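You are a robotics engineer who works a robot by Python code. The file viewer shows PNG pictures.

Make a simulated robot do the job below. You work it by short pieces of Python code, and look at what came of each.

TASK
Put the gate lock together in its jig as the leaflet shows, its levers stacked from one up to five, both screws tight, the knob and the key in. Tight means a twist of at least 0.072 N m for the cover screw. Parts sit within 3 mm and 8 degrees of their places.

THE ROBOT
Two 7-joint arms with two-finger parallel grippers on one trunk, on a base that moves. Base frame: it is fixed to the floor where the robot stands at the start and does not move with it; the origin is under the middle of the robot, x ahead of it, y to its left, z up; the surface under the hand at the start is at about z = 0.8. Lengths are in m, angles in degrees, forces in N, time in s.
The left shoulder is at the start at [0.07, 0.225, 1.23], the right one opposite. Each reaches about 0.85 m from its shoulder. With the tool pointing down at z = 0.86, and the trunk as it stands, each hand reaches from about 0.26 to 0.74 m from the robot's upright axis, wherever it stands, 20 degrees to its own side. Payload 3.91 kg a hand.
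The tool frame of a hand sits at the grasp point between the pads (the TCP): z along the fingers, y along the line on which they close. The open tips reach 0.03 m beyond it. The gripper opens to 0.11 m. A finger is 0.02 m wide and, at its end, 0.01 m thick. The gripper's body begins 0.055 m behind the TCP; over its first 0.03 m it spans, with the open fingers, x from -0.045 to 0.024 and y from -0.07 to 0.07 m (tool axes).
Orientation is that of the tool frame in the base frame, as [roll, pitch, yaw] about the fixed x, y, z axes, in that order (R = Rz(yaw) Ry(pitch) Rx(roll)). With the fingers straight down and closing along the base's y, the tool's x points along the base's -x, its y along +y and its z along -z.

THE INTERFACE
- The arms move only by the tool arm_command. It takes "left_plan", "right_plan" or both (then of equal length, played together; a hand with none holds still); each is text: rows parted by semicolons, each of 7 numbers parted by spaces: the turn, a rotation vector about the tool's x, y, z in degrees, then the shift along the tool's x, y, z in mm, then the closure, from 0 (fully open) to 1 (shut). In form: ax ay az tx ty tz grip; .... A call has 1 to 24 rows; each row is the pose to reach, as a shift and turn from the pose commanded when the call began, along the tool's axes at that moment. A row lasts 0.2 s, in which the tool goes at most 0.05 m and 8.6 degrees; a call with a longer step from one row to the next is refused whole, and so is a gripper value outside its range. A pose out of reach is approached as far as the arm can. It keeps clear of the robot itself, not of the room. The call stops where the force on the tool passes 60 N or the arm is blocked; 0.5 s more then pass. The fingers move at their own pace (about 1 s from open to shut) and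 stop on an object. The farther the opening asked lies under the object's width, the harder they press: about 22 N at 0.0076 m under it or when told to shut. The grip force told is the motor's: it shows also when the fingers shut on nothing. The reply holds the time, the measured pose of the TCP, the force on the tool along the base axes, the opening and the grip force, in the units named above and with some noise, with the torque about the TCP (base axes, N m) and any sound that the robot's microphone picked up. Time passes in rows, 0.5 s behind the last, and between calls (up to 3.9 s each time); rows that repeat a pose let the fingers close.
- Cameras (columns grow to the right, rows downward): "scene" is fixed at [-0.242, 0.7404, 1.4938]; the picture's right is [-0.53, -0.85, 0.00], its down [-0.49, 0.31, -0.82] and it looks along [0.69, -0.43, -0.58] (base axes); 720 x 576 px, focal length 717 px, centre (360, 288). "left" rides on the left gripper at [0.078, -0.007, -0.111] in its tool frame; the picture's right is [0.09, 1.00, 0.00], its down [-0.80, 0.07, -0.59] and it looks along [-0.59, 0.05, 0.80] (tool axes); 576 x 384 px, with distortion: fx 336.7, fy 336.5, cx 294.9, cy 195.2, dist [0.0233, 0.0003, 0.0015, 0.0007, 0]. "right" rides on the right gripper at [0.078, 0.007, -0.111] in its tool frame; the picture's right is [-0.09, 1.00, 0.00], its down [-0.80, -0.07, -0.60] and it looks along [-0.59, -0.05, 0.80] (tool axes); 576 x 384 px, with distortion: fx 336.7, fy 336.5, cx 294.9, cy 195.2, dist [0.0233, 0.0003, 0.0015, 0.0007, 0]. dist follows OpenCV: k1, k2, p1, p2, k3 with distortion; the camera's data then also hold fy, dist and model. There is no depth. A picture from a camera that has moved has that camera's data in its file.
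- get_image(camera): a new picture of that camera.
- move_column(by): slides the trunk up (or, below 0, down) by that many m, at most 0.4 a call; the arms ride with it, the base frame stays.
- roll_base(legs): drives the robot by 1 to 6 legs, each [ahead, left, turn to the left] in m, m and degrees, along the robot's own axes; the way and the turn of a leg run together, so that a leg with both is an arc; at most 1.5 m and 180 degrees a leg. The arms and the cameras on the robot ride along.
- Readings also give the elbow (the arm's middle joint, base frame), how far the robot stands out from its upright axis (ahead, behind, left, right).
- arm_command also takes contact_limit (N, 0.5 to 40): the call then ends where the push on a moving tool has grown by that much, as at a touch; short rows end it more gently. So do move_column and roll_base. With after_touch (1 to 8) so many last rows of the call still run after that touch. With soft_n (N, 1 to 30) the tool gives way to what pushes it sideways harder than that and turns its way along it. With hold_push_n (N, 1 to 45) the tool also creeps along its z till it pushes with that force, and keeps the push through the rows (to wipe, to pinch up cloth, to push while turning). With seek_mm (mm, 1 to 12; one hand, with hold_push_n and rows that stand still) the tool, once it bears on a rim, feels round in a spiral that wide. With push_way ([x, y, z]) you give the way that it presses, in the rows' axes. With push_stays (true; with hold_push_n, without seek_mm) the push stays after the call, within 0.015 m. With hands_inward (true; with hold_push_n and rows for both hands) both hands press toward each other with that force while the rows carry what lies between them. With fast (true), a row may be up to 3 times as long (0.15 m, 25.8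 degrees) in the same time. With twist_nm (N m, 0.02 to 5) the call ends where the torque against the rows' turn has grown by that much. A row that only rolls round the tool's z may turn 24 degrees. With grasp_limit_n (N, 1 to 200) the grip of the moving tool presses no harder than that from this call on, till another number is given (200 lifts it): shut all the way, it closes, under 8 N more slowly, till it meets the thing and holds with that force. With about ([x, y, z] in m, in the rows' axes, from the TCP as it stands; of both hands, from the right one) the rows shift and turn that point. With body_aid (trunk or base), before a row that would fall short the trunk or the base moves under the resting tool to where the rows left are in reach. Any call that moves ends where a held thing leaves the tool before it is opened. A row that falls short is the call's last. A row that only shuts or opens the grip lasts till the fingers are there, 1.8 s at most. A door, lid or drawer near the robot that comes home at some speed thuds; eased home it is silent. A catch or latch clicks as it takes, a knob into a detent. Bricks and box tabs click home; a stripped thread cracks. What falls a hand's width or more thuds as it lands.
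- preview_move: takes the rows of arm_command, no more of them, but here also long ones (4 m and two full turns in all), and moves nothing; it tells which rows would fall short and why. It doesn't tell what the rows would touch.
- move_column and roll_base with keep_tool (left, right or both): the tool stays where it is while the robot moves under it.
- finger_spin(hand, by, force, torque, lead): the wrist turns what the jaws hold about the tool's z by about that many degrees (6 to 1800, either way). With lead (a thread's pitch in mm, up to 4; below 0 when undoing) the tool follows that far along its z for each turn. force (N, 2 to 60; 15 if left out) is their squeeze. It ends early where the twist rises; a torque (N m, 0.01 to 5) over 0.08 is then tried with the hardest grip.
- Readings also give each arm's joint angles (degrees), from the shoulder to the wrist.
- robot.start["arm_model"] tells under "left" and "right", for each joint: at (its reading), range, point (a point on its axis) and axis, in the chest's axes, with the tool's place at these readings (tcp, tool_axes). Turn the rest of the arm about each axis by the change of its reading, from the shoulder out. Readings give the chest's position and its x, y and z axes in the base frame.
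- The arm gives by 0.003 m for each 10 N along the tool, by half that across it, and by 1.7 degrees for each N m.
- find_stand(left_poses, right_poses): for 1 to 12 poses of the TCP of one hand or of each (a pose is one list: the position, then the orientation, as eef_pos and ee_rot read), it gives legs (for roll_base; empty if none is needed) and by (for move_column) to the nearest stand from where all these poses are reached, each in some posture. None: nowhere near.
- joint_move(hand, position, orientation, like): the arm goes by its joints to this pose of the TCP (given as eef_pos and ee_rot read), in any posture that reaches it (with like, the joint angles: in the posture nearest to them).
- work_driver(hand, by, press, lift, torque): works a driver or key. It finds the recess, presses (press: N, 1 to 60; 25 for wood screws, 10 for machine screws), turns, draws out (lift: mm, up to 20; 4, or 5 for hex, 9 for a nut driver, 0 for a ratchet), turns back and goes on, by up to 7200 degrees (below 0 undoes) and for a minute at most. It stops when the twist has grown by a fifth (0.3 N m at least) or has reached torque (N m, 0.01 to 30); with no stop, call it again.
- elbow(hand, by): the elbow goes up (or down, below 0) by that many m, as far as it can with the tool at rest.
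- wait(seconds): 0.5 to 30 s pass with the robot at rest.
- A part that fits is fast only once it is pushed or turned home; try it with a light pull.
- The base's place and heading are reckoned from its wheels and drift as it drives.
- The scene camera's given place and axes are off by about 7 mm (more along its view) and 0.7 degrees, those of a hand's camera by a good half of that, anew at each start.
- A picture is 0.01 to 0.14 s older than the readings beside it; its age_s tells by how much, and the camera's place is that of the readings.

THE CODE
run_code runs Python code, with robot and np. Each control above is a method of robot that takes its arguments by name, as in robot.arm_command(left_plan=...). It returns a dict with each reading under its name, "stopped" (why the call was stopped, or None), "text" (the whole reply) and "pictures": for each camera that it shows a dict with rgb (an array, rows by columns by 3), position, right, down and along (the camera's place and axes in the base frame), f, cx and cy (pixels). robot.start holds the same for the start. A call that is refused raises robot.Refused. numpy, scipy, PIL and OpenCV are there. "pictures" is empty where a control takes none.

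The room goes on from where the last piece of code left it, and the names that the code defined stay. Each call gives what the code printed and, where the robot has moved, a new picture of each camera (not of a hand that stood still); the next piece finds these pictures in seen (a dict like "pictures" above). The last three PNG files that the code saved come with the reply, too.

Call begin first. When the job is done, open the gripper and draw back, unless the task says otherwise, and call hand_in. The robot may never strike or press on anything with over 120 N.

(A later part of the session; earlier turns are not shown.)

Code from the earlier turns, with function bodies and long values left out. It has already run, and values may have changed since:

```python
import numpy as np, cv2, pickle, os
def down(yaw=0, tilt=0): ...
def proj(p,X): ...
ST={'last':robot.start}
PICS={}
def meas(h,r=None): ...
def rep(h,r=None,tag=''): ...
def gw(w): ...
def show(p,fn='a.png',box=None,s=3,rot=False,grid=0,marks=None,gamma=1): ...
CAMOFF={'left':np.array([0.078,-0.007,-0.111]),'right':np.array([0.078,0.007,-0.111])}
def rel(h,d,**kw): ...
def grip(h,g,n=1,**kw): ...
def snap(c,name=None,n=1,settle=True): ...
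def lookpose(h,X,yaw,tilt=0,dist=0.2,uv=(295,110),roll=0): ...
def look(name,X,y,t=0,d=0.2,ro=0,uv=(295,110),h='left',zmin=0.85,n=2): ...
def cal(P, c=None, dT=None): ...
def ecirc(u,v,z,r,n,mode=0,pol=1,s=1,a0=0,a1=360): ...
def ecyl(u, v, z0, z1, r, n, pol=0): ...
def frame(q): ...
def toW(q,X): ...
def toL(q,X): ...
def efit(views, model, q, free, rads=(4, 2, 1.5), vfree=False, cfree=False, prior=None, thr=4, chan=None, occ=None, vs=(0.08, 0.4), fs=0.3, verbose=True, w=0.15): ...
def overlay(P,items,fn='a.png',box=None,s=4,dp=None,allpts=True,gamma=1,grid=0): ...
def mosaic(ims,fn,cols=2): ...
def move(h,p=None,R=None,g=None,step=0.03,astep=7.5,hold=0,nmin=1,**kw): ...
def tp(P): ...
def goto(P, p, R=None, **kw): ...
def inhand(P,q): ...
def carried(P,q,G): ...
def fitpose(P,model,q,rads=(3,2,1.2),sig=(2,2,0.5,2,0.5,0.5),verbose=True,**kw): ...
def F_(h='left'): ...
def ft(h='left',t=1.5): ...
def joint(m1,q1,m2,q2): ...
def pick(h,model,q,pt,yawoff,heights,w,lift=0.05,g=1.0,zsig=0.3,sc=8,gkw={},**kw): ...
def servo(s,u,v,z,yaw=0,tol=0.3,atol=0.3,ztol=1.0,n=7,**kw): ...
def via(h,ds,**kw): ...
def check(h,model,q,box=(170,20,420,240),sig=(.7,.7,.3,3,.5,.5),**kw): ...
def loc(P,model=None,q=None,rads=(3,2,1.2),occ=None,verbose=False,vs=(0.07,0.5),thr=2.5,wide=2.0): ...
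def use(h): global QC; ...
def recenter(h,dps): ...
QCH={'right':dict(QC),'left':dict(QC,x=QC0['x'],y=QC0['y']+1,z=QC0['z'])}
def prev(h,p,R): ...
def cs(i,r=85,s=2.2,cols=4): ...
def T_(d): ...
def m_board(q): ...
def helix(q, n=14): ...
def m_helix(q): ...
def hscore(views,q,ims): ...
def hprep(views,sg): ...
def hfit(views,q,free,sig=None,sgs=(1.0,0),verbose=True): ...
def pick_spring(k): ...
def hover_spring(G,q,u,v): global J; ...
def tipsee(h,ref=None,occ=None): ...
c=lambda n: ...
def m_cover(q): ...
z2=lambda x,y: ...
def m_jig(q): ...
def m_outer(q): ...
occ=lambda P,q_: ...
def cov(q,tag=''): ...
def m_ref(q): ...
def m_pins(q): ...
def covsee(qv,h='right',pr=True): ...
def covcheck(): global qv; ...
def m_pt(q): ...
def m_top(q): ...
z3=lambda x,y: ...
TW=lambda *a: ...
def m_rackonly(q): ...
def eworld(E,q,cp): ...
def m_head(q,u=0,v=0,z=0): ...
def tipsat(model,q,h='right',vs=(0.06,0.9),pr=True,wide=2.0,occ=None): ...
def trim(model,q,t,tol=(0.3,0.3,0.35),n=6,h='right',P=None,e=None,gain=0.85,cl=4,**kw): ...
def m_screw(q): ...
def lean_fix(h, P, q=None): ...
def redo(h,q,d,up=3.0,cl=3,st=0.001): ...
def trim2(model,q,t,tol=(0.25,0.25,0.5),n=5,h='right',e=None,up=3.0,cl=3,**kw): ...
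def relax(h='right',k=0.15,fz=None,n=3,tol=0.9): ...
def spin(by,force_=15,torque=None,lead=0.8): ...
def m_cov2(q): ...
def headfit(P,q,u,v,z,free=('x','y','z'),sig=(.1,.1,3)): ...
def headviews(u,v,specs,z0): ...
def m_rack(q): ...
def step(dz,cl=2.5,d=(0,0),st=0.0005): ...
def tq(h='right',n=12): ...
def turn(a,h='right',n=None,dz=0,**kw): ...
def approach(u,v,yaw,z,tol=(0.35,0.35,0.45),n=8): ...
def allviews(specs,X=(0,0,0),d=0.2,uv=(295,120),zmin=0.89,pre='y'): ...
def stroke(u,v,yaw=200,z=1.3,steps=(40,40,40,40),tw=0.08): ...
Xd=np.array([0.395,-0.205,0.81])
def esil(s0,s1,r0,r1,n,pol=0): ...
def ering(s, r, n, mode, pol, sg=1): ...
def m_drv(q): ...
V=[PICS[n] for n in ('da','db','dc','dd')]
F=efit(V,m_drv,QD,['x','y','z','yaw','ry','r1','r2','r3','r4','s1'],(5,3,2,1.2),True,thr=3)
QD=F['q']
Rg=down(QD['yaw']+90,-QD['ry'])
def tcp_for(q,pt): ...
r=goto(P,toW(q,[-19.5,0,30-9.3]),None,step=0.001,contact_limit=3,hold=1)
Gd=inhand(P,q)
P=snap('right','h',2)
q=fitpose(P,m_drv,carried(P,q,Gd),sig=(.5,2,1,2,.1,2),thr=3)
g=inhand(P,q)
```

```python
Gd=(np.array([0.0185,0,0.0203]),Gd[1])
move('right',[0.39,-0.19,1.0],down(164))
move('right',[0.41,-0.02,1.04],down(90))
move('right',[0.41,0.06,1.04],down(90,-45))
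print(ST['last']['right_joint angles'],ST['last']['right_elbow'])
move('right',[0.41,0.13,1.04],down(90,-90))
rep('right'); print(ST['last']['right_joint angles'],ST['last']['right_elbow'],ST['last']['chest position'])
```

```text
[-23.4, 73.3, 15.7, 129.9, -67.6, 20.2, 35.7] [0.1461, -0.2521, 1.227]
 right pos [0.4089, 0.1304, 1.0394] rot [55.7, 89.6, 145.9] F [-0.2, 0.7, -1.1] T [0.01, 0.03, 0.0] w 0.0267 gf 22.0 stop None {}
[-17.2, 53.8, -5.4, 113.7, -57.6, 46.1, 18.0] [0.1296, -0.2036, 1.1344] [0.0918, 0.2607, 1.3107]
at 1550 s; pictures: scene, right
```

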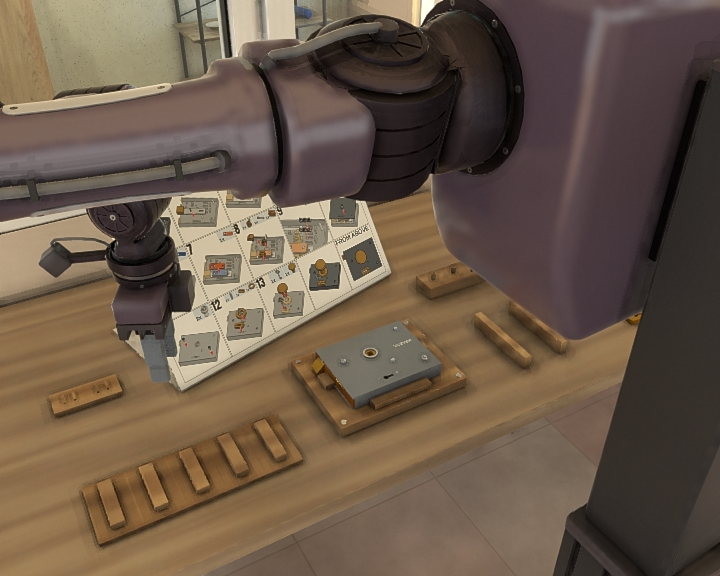

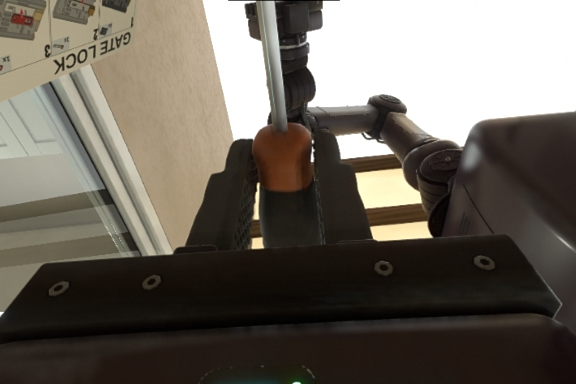

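```python
move('right',[0.41,0.15,0.975],down(90,-90),step=0.015); print(ST['last']['right_elbow'])
p,R=meas('right'); O=p+R@Gd[0]; print('handle front',O)
s='''
def m_drvz(q):
    # upright driver; origin: front of the handle, z toward the handle's end
    o=[ecyl(0,0,48,90,q['r1'],10),ecyl(0,0,8,9,q['r3'],2),ecyl(0,0,-84,-14,q['r4'],16,q.get('sp',0)),ecirc(0,0,-q['s1'],q['r4'],12,3,0)]
    return np.vstack(o if q.get('handle',1) else o[2:])
'''
open('lib20.py','a').write(s); exec(s)
QZ=dict(x=O[0]*1000,y=O[1]*1000,z=O[2]*1000,yaw=0,rx=0,ry=0,r1=16.1,r3=13.5,r4=3.02,s1=85.8)
move('left',[0.42,0.45,1.10],down(-120),g=0.0)
for n in ('ha','hb','hc'): PICS.pop(n,None)
top=O+[0,0,0.106]
move('left',[0.41,0.30,1.08],down(-90,-20)); snap('left','ha',3)
rep('left'); rep('right')
overlay(PICS['ha'],[(m_drvz,QZ)],'a.png',(100,0,480,260),4)
```

```text
[0.1485, -0.1876, 1.1141]
handle front [0.4122 0.1693 0.9572]
 left pos [0.411, 0.3016, 1.0779] rot [179.9, 20.3, 89.8] F [0.3, -0.2, -0.9] T [-0.03, -0.01, 0.01] w 0.1099 gf 0.1 stop None {}
 right pos [0.4137, 0.149, 0.976] rot [-116.4, 90.0, -26.1] F [0.1, 0.3, -0.9] T [-0.01, 0.01, 0.02] w 0.0267 gf 21.3 stop None {}
at 1556 s; pictures: scene, right, left, a.png
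```

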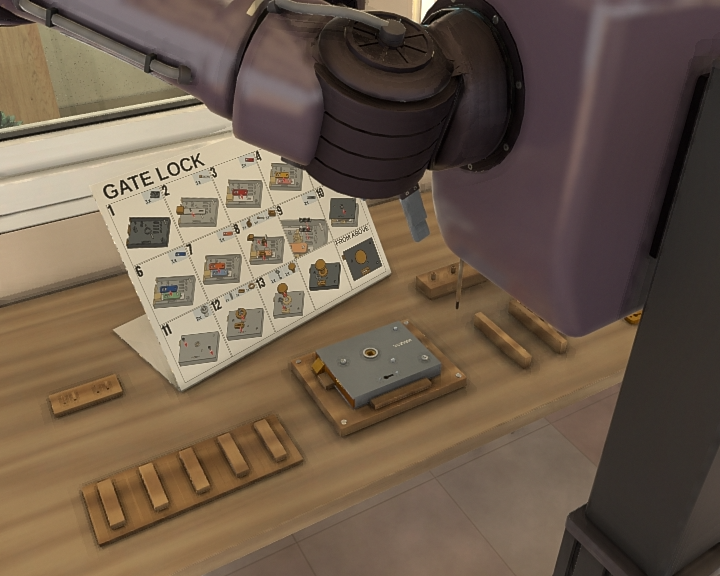

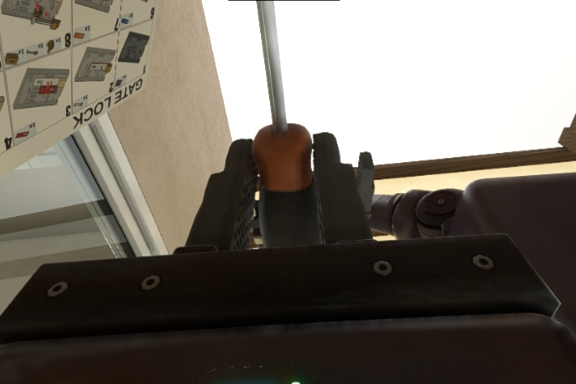

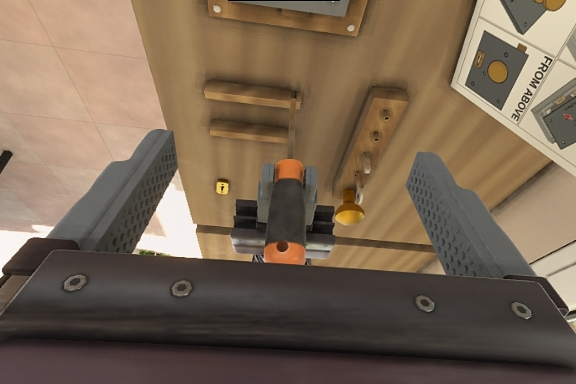

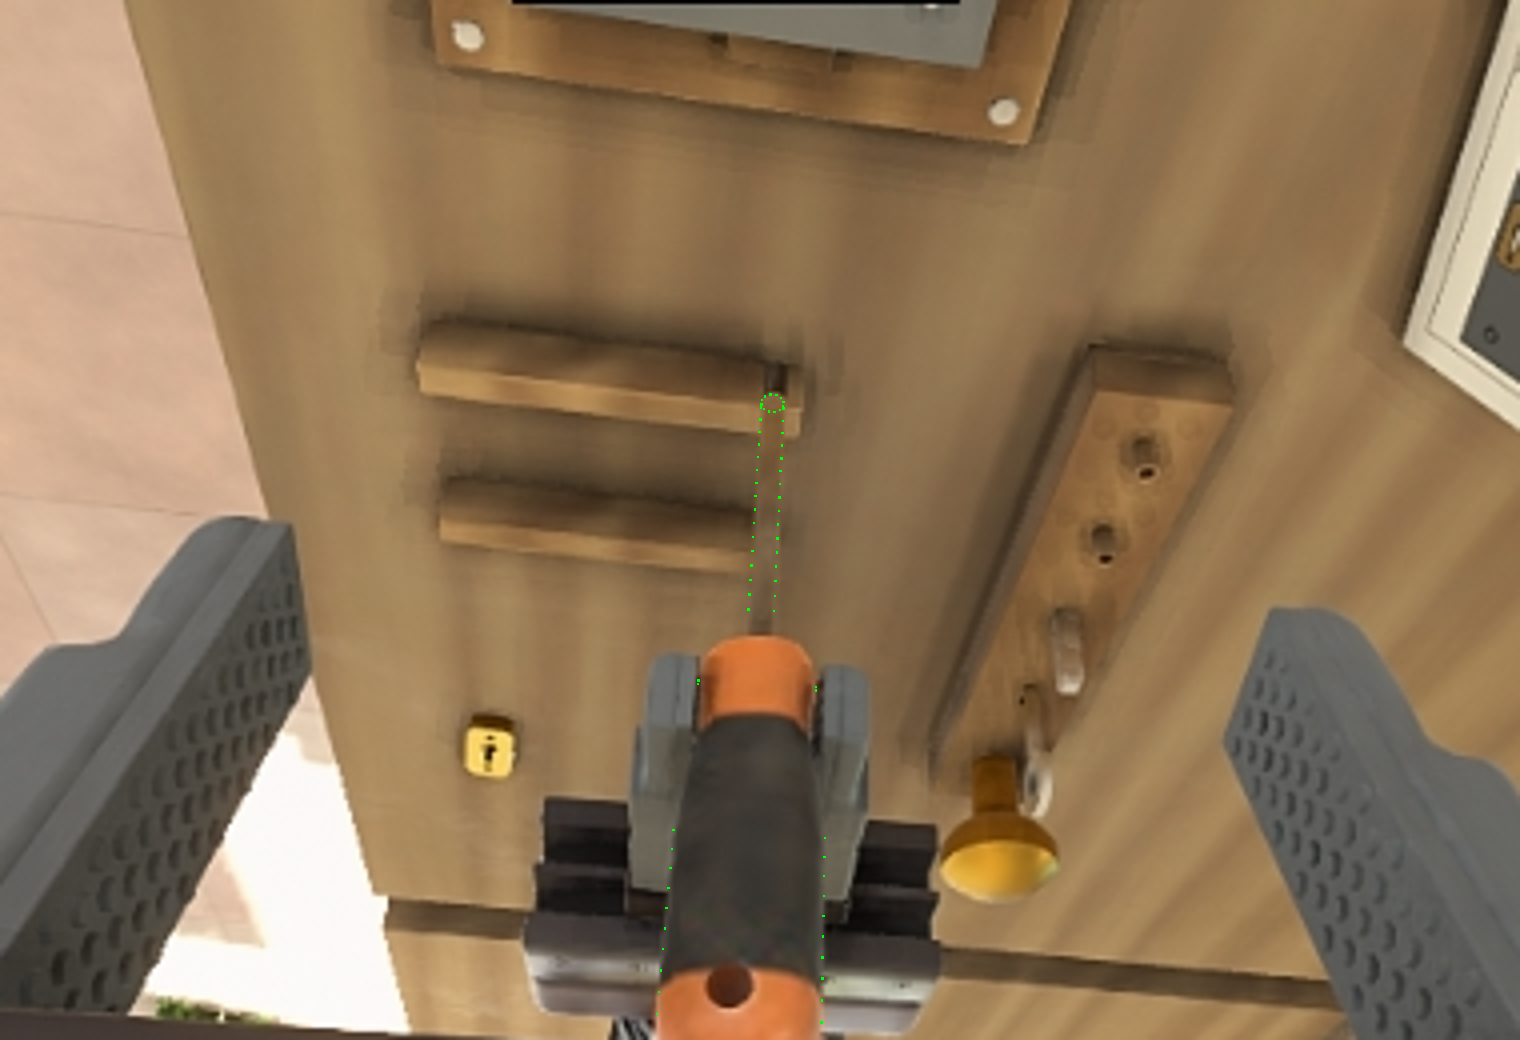

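```python
move('left',[0.41,0.26,1.13],down(-140),g=gw(0.05))
move('left',[O[0],O[1],top[2]+0.03+0.02],down(-180)); P=snap('left','hb',3)
rep('left'); print(ST['last']['left_joint angles'],ST['last']['left_elbow'])
p,R=meas('right'); O=p+R@Gd[0]; QZ.update(x=O[0]*1000,y=O[1]*1000,z=O[2]*1000); print(O)
overlay(P,[(m_drvz,QZ)],'a.png',(170,0,420,260),5)
```

```text
left pos [0.4124, 0.1693, 1.1136] rot [-179.9, 0.0, -0.1] F [-0.2, 0.0, -0.1] T [-0.03, 0.03, -0.01] w 0.0495 gf 0.1 stop None {}
[127.2, -4.4, -106.9, 108.3, -59.0, 29.1, 25.2] [0.3991, 0.4437, 1.4874]
[0.4138 0.169  0.9573]
at 1561 s; pictures: scene, right, left, a.png
```

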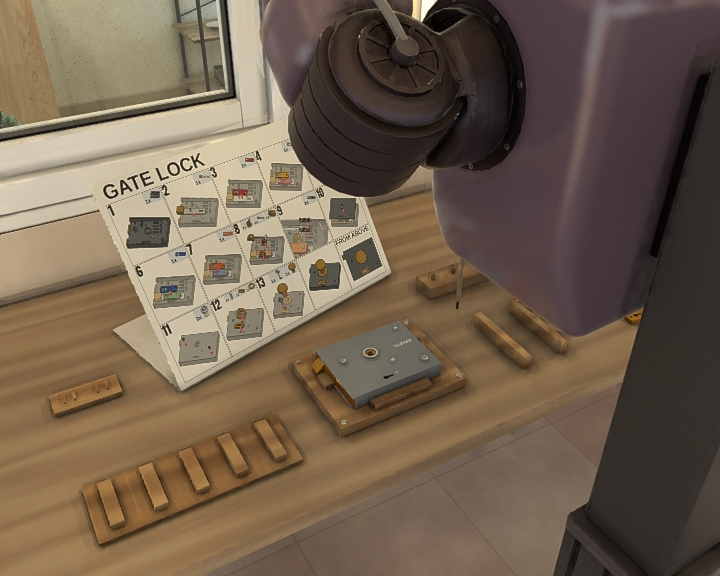

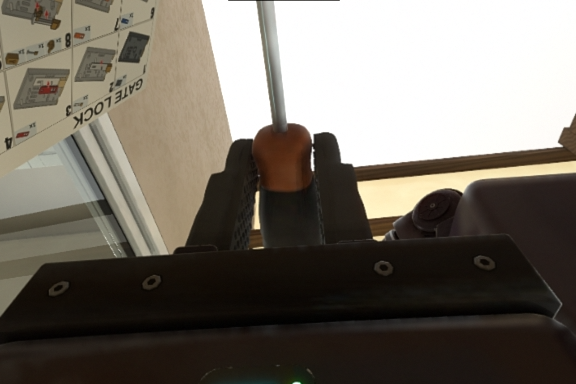

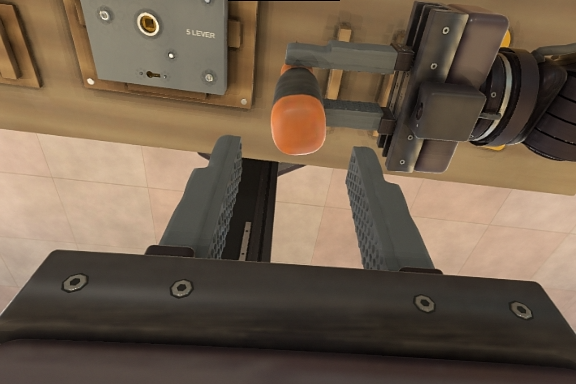

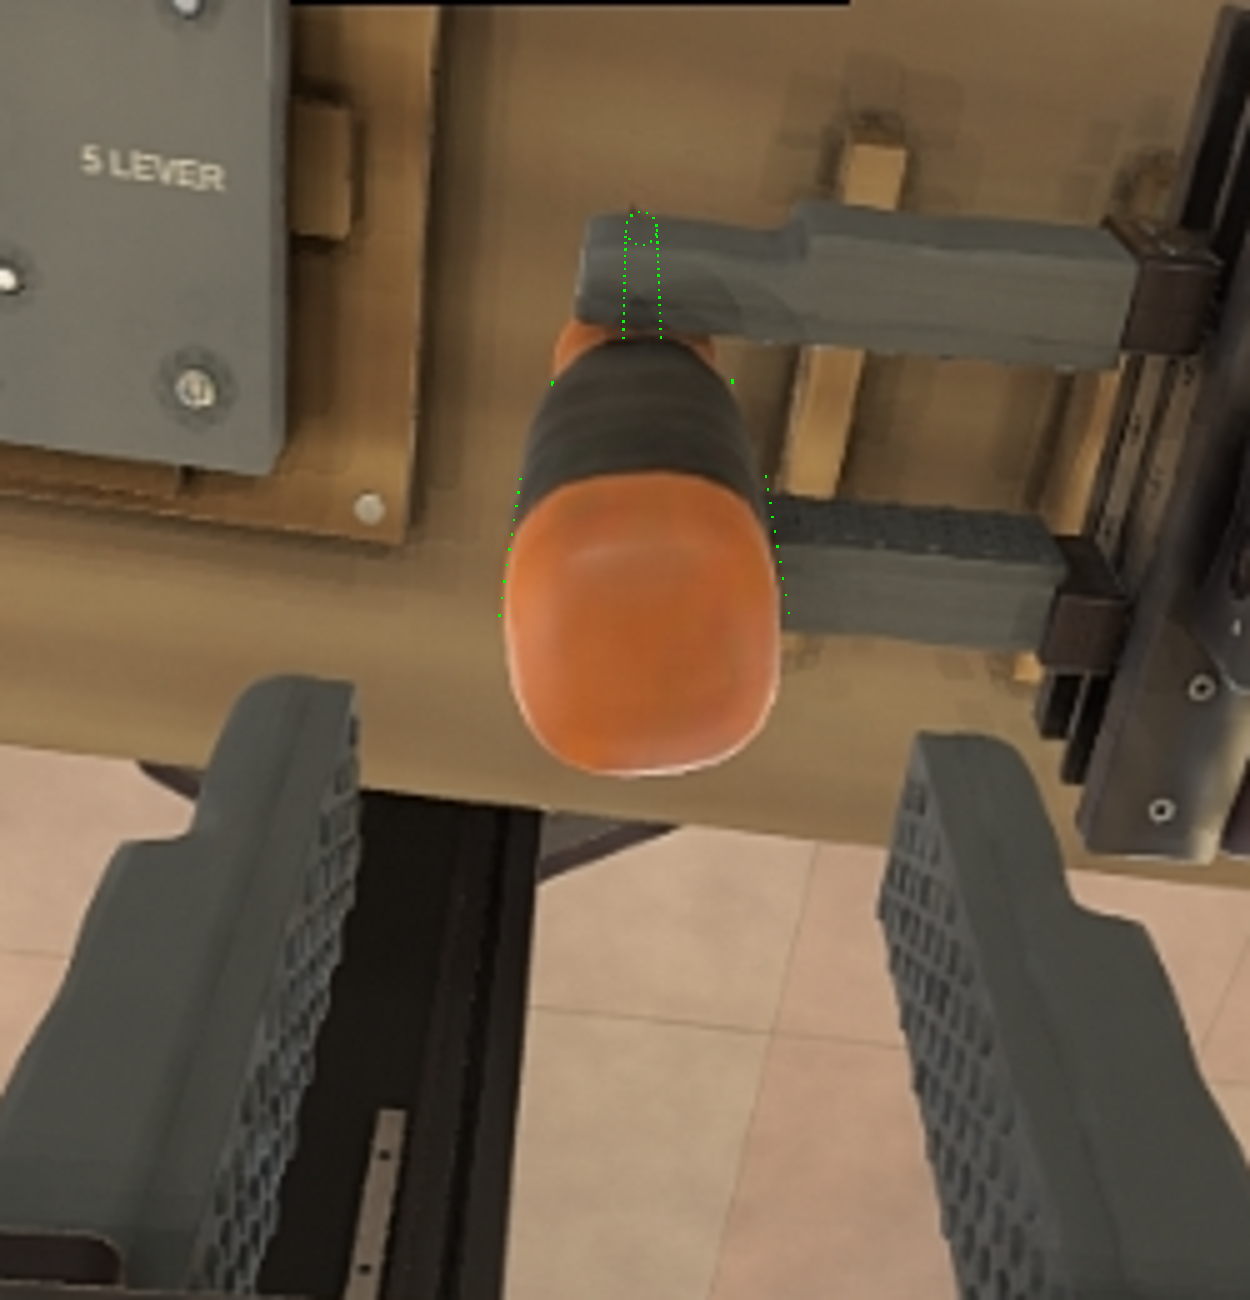

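```python
F=efit([PICS['ha'],PICS['hb']],m_drvz,dict(QZ,r1=15.3),['x','y','rx','ry','r1'],(2.5,1.5,1.2),thr=3,prior={'rx':(0,.7),'ry':(0,1.5)}); q=F['q']
print(toW(q,[0,0,76]),toW(QZ,[0,0,76]))
tgt=toW(q,[0,0,76]); 
r=goto(PICS['hb'],tgt,down(-180),step=0.006,contact_limit=4,hold=1); print(r['stopped']); rep('left'); rep('right')
P=snap('left','hc',3)
F=efit([P],m_drvz,q,['y'],(2.5,1.5,1.2),thr=3); print('TCP in driver',toL(F['q'],tp(P)[0]),'right model',(meas('right')[0]+meas('right')[1]@Gd[0]).round(4))
overlay(P,[(m_drvz,F['q'])],'a.png',(170,0,420,260),5)
```

```text
n 83 med 0.33 inl 0.67 x=412.36(0.14) y=169.53(0.19) rx=0.04(0.13) ry=0.22(0.16) r1=15.91(0.12) 
[0.4123 0.1692 1.0333] [0.4138 0.169  1.0333]
None
 left pos [0.4136, 0.1678, 1.032] rot [-179.9, 0.0, -0.1] F [-0.1, 0.7, 0.1] T [0.0, -0.01, -0.01] w 0.0495 gf 0.0 stop None {}
 right pos [0.4138, 0.1486, 0.9757] rot [171.9, 89.9, -97.8] F [-0.3, -0.2, -1.2] T [-0.04, 0.02, 0.0] w 0.0267 gf 21.8 stop None {}
n 31 med 0.28 inl 0.68 y=168.84(0.08) 
TCP in driver [ 0.5737  0.2884 75.4185] right model [0.4137 0.1689 0.9572]
at 1565 s; pictures: scene, right, left, a.png
```

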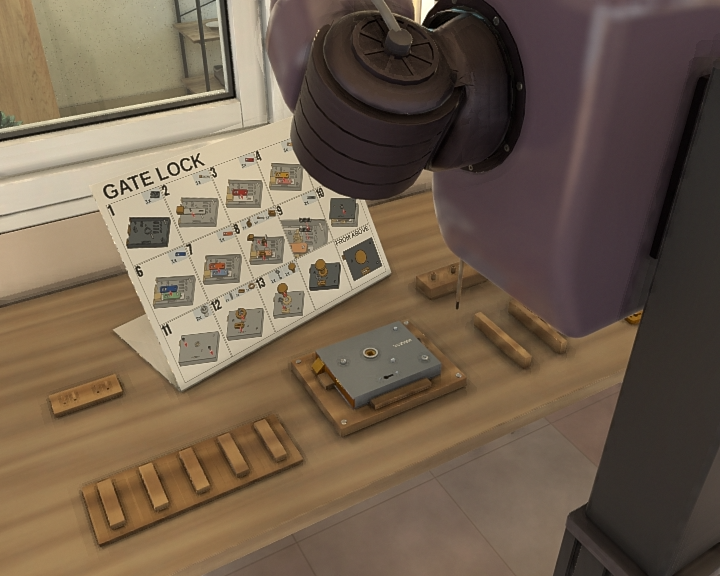

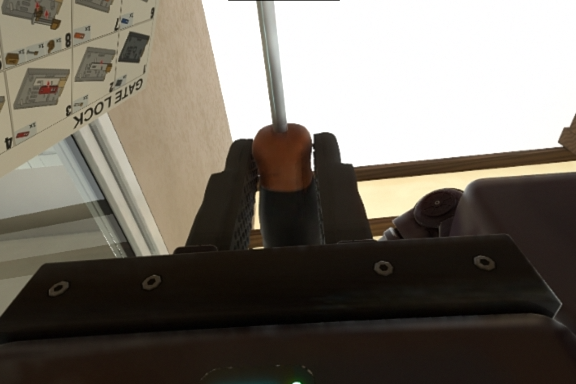

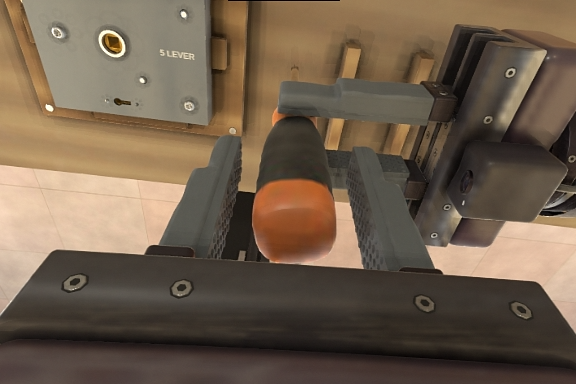

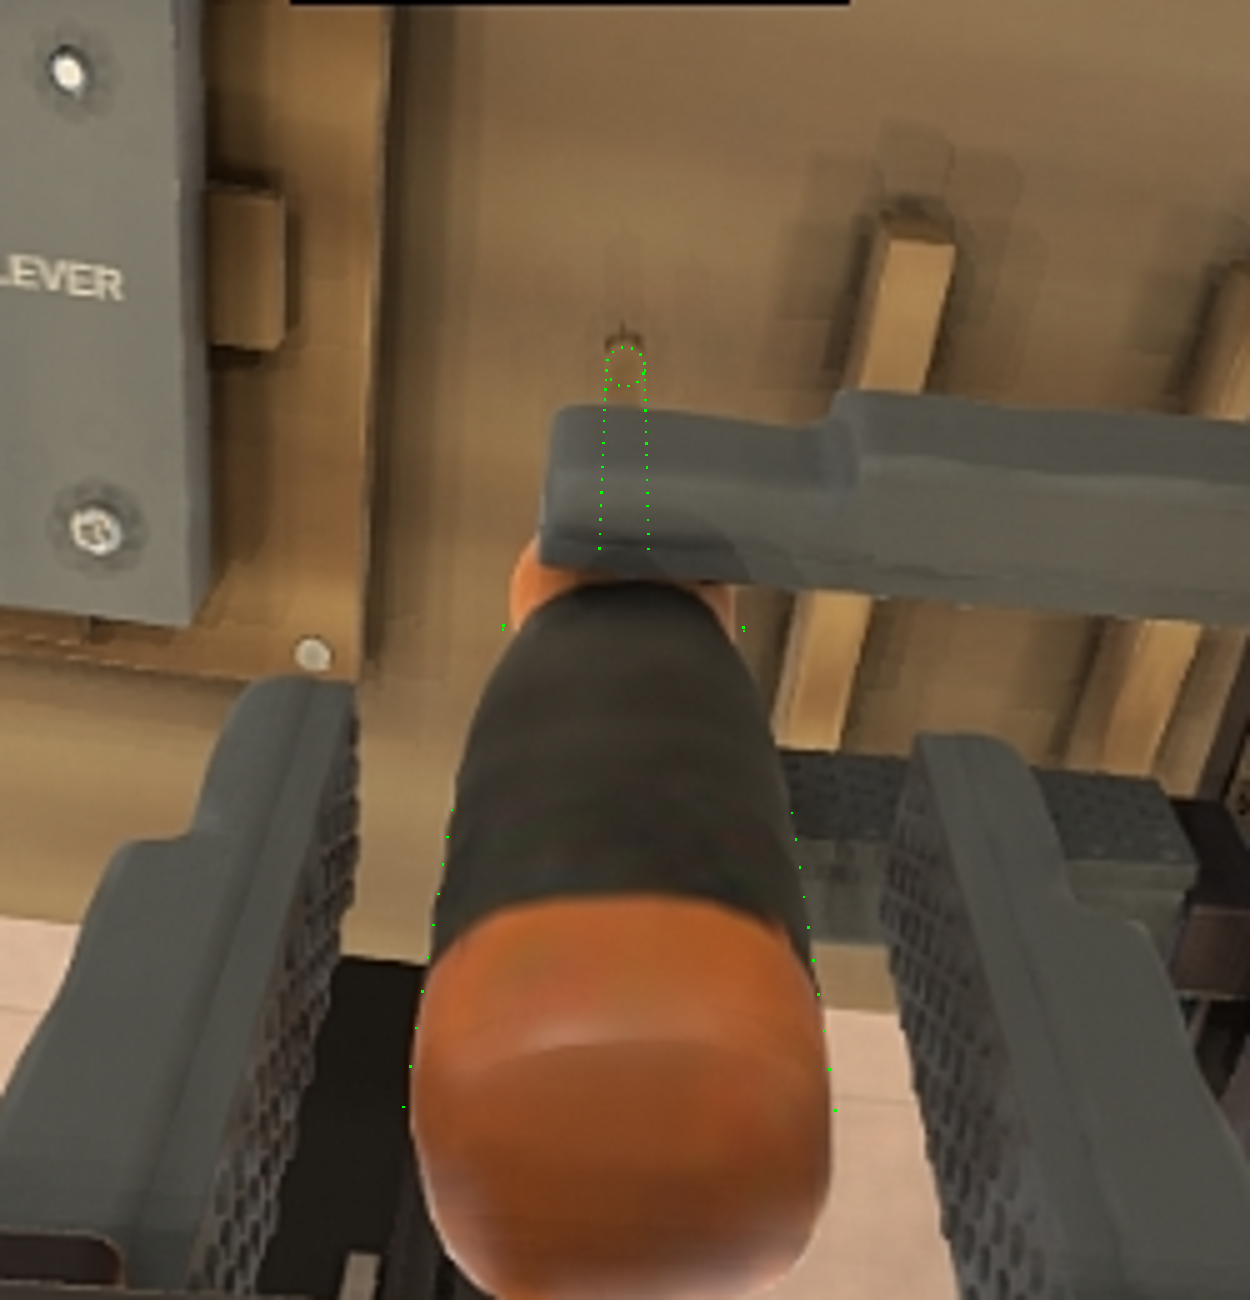

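```python
HAND=dict(left=meas('left'),right=meas('right'),q=dict(F['q']))
grip('left',1.0,7); rep('left'); rep('right')
if 0.026<ST['last']['left_grip_width']<0.034 and ST['last']['left_grip_force']>18:
    grip('right',gw(0.055),5); rep('left')
    r=rel('right',[0,-0.07,0],step=0.01,contact_limit=5); print(r['stopped'])
    print(ft('left')); rep('left')
P=snap('left','hd',3); Pr=snap('right','he',3)
mosaic([show(P,None,(200,0,400,260),4),show(Pr,None,(200,0,400,260),4)],'a.png',2)
```

```text
left pos [0.4134, 0.1682, 1.0321] rot [180.0, -0.1, 0.0] F [1.1, 1.6, 1.6] T [-0.11, -0.04, 0.0] w 0.0289 gf 21.8 stop None {}
 right pos [0.4131, 0.1476, 0.9762] rot [-78.1, 90.0, 12.2] F [-1.9, -0.6, -3.0] T [0.01, -0.05, 0.0] w 0.0267 gf 22.0 stop None {}
 left pos [0.4125, 0.1685, 1.0318] rot [-179.9, 0.0, 0.0] F [0.2, -0.3, 0.3] T [-0.02, -0.02, 0.0] w 0.0289 gf 22.2 stop None {}
None
(array([ 1. , -0.4,  0.1]), array([ 0.01, -0.01,  0.01]))
 left pos [0.4125, 0.1684, 1.0317] rot [-179.9, 0.0, 0.0] F [1.0, -0.4, 0.1] T [0.01, -0.01, 0.01] w 0.0289 gf 21.7 stop None {}
at 1575 s; pictures: scene, right, left, a.png
```

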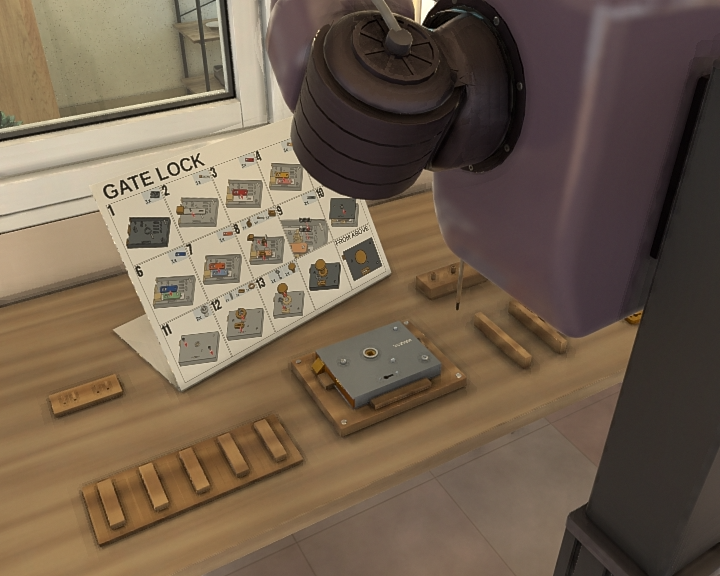

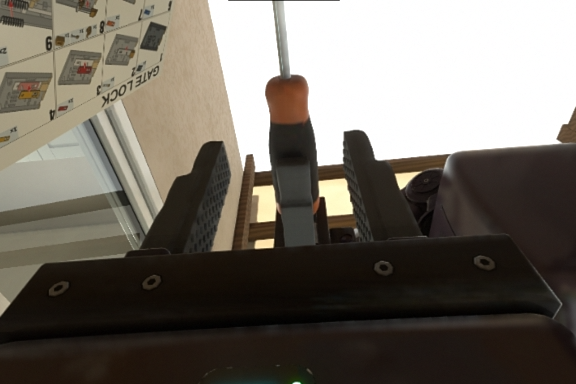

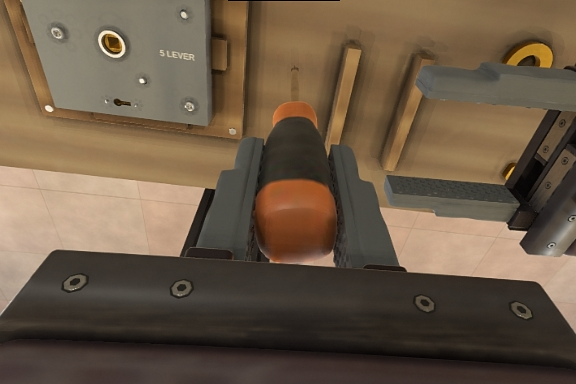

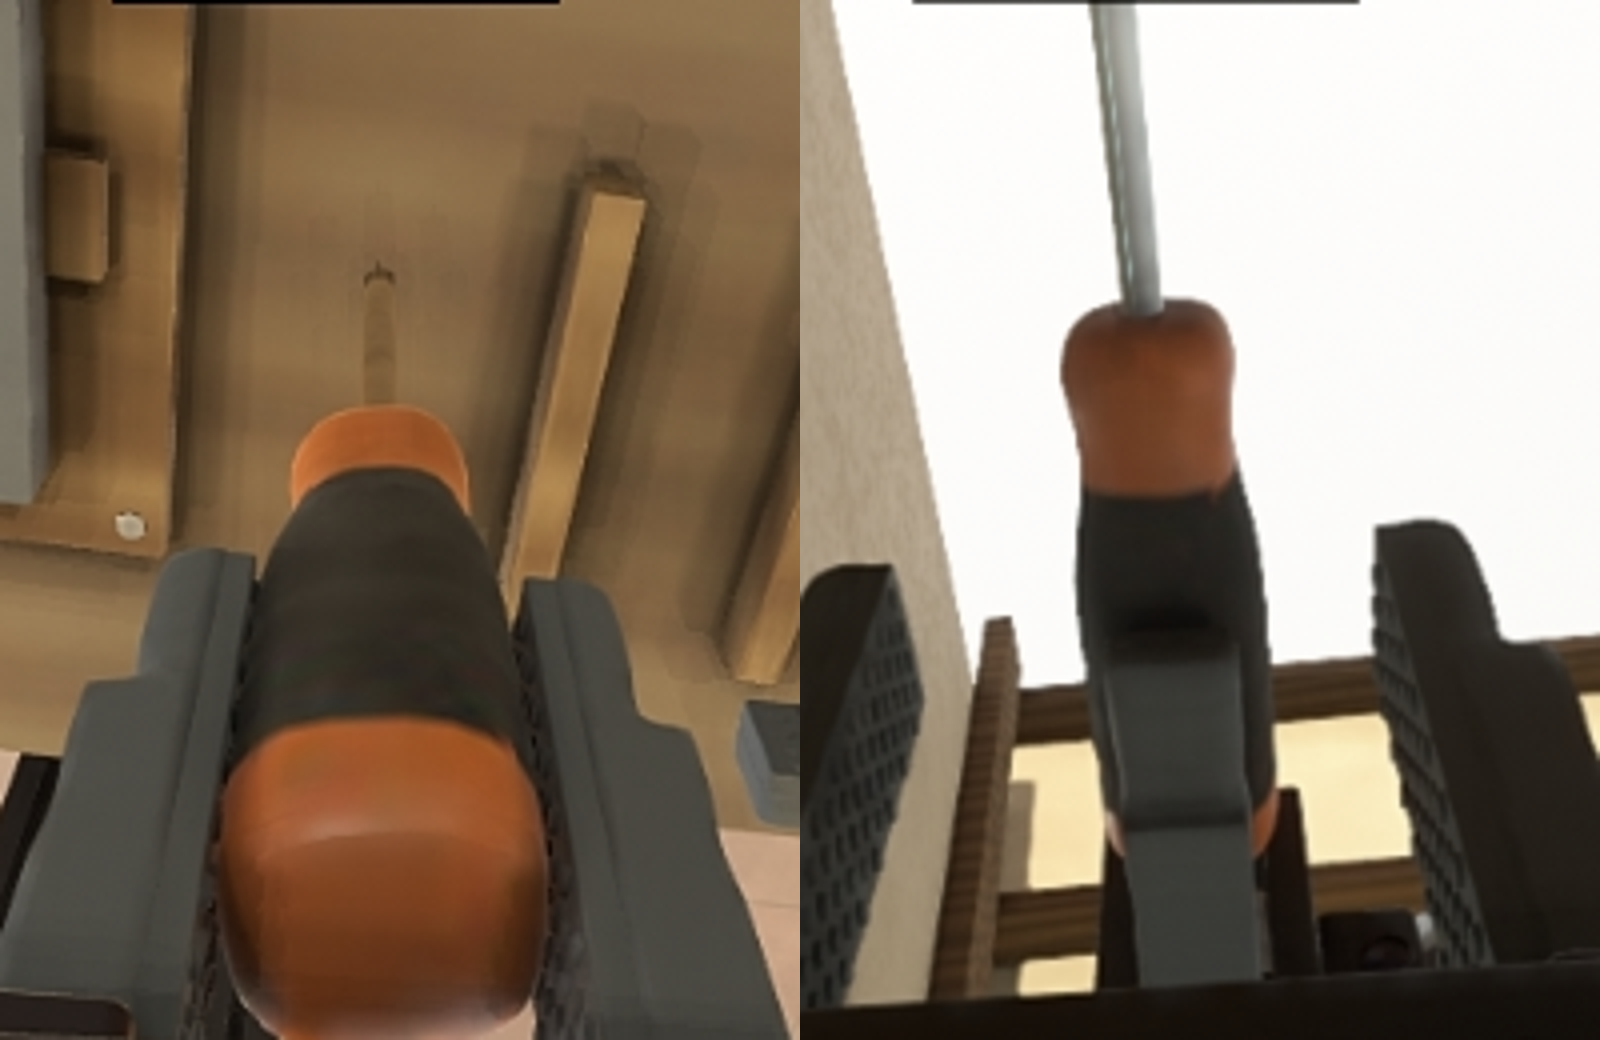

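```python
TIP=np.array([0,0,0.1784])
QL_=QCH['left']; QR_=QCH['right']
rel('left',[0,0,0.012])
tgt=toW(QL_,[54,-36,4+14])
move('left',tgt+[0,0,TIP[2]],down(-180),step=0.015)
X=toW(QR_,[54,-36,6])
p,R=lookpose('right',X,90,-52,0.205,uv=(295,85)); print(p,prev('right',p,R))
print('right tips',p+R[:,2]*0.03,'camera',p+R@CAMOFF['right'])
```

```text
[0.3664 0.2054 0.906 ] every row is in reach
right tips [0.3664 0.2291 0.8876] camera [0.3594 0.0699 0.9129]
at 1578 s; pictures: scene, right, left
```

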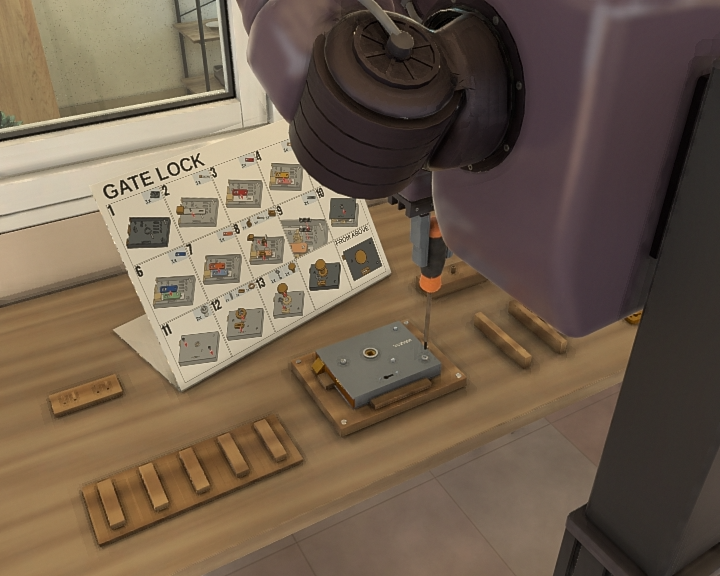

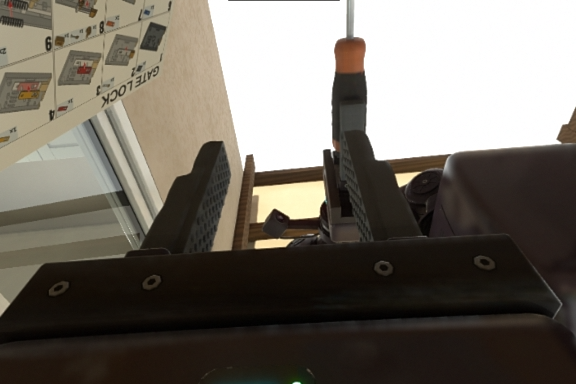

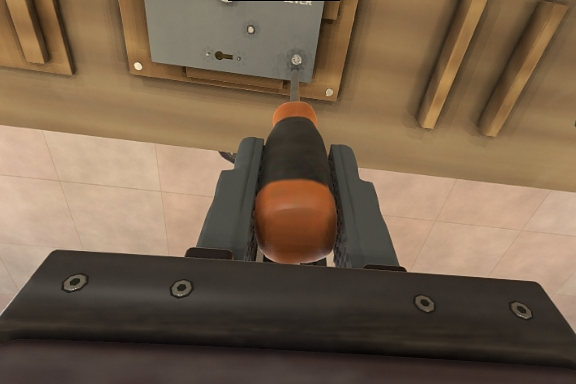

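```python
move('right',[0.39,0.12,0.95],R,g=0.0); print(ST['last']['right_elbow'])
move('right',p,R,step=0.012,contact_limit=6); print(ST['last']['right_joint angles'],ST['last']['right_elbow'])
def both(u,v,fn='a.png',r=26,sc=11,n=3):
    Pl=snap('left','tl',n); Pr=snap('right','tr',n,settle=False)
    loc(Pl,model=m_cov2,q=QL_,vs=(0.07,0.6)); loc(Pr,model=m_cov2,q=QR_,vs=(0.07,0.6))
    pl,Rl=tp(Pl); t=toL(QL_,pl+Rl@TIP); print('  tip by left',t.round(2),'F',F_('left'),'yaw %.1f'%(np.degrees(np.arctan2(-Rl[0,1],Rl[1,1]))-QL_['yaw']))
    ims=[]
    for P,q in ((Pl,QL_),(Pr,QR_)):
        Q=cal(P); a,b=proj(Q,toW(q,[u,v,6])); rr=r*(0.7 if P is Pl else 1)
        ims.append(show(P,None,(a-rr,b-rr,a+rr,b+rr),sc*r/rr,rot=True,marks=[proj(Q,toW(q,t)),proj(Q,toW(q,[u,v,3.8]))]))
    mosaic(ims,fn,2); return t
t=both(54,-36,r=36,sc=11)
```

```text
[0.1435, -0.2291, 1.1701]
[-9.3, 48.5, -28.3, 120.1, -55.0, -6.7, 18.0] [0.1443, -0.1809, 1.1042]
  tip by left [ 54.16 -37.4   18.34] F [ 0.5  0.  -0.8] yaw 182.4
at 1585 s; pictures: scene, right, a.png
```

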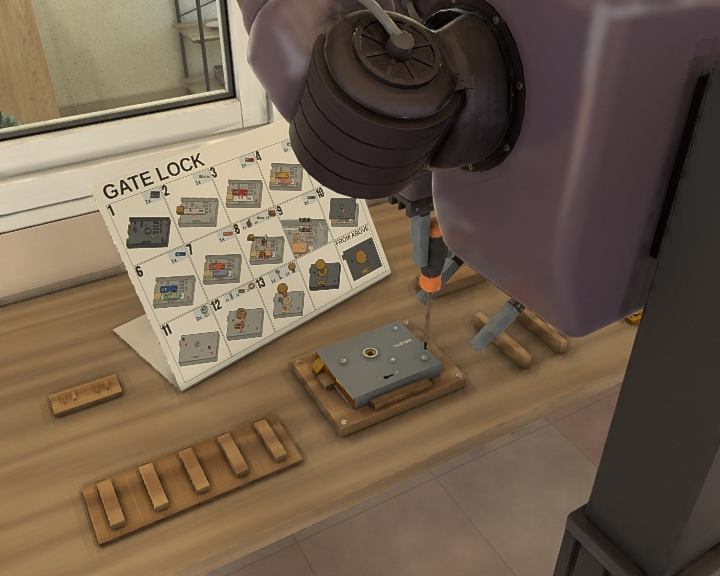

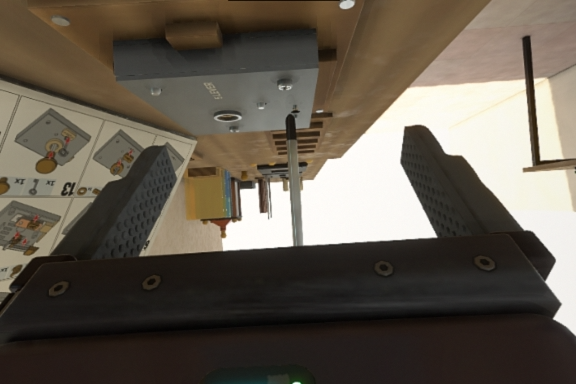

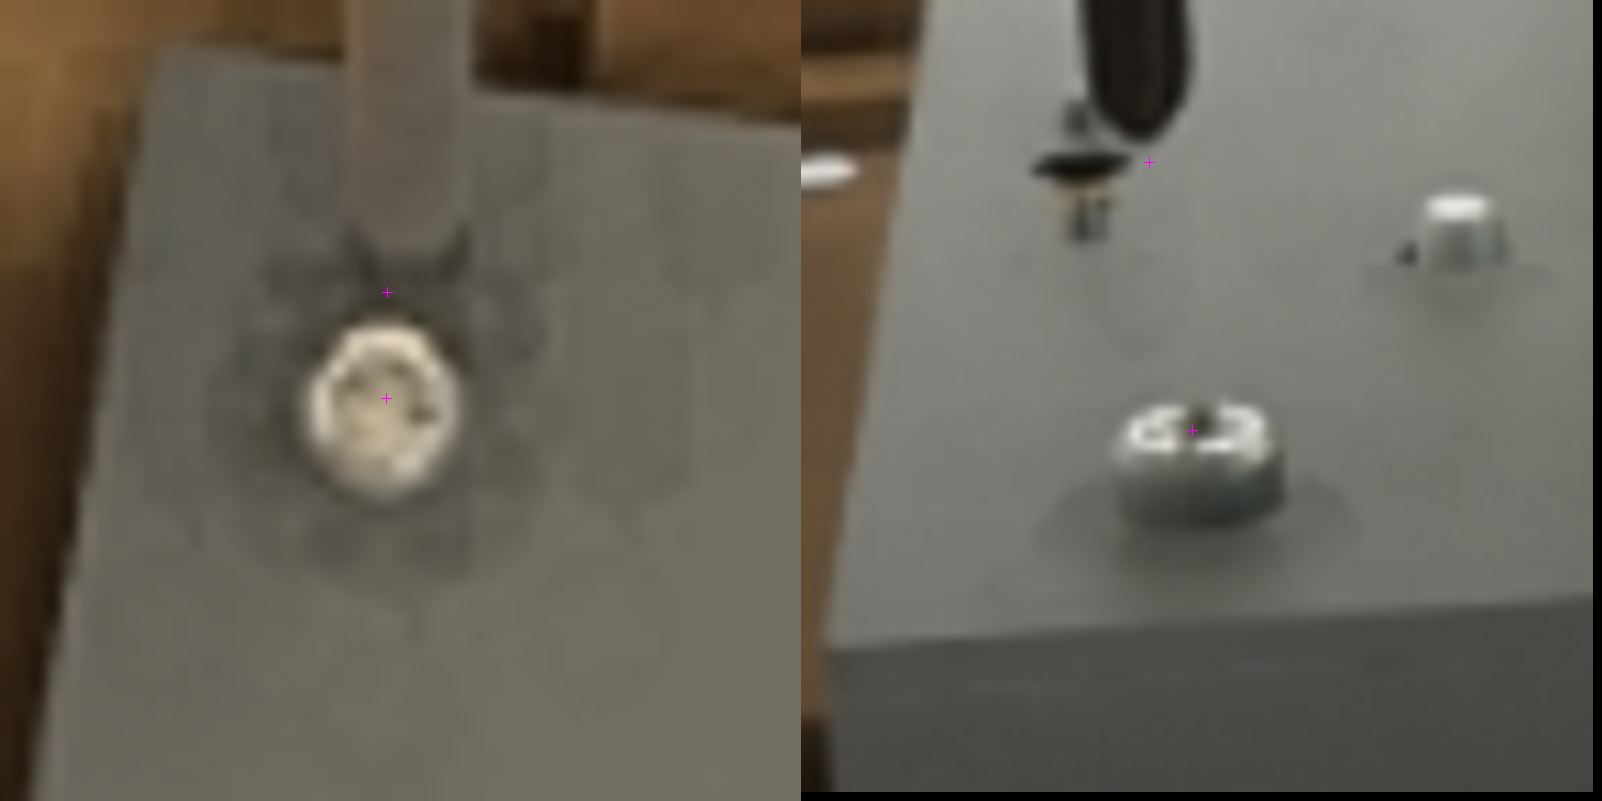

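```python
TIP=np.array([-0.0008,-0.0011,0.1777])
def tipl(n=2):
    Pl=snap('left','tl',n); loc(Pl,model=m_cov2,q=QL_,vs=(0.07,0.6)); pl,Rl=tp(Pl); t=toL(QL_,pl+Rl@TIP); print('  tip',t.round(2),F_('left')); return t
def tipto(T,tol=(0.35,0.35,0.8),n=6):
    t=tipl()
    for i in range(n):
        d=np.array(T)-t
        if (np.abs(d)<tol).all(): return t
        r=rel('left',frame(QL_)[1]@(d*(0.9 if i else 1))/1000,step=0.002,hold=1,contact_limit=3); t=tipl()
        if r['stopped']: print('stopped'); return t
    return t
tipto((54,-36,7))
t=both(54,-36,r=26,sc=15)
```

```text
tip [ 53.07 -38.22  19.07] [-0.4  0.7 -0.7]
  tip [ 53.87 -35.71   6.54] [-0.6 -0.4 -1.1]
  tip by left [ 53.88 -35.68   6.55] F [ 0.7 -1.2 -0.3] yaw 182.4
at 1588 s; pictures: scene, left, a.png
```

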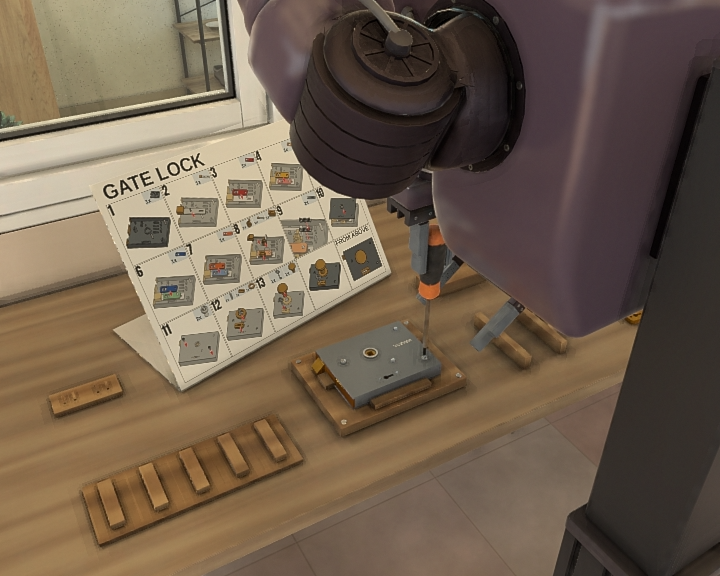

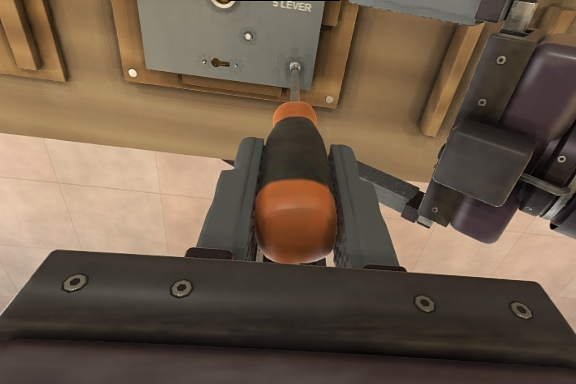

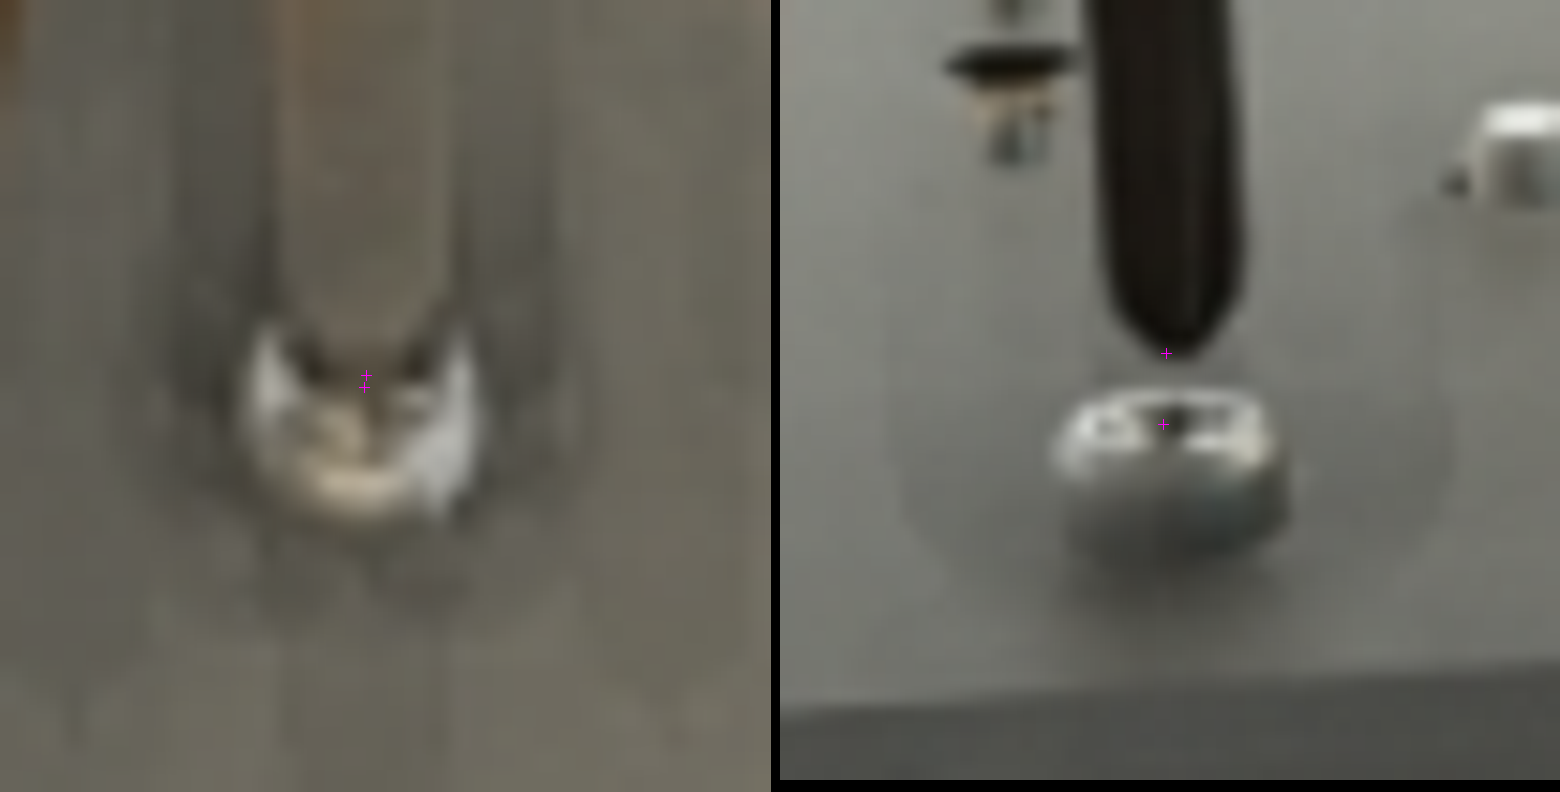

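```python
r=rel('left',[0,0,-0.007],step=0.0005,contact_limit=4); print(r['stopped'])
t=both(54,-36,r=26,sc=15); print(ft('left'))
```

```text
stopped in row 14 (left hand): the force on the tool changed by as much as was asked; the commanded pose now lies on the row's line, as far along as the tool got
  tip by left [ 54.   -36.19   2.23] F [-0.8 -0.7  0.1] yaw 182.4
(array([-0.3,  0.5, -0.3]), array([-0.06,  0.09, -0.04]))
at 1593 s; pictures: scene, left, a.png
```

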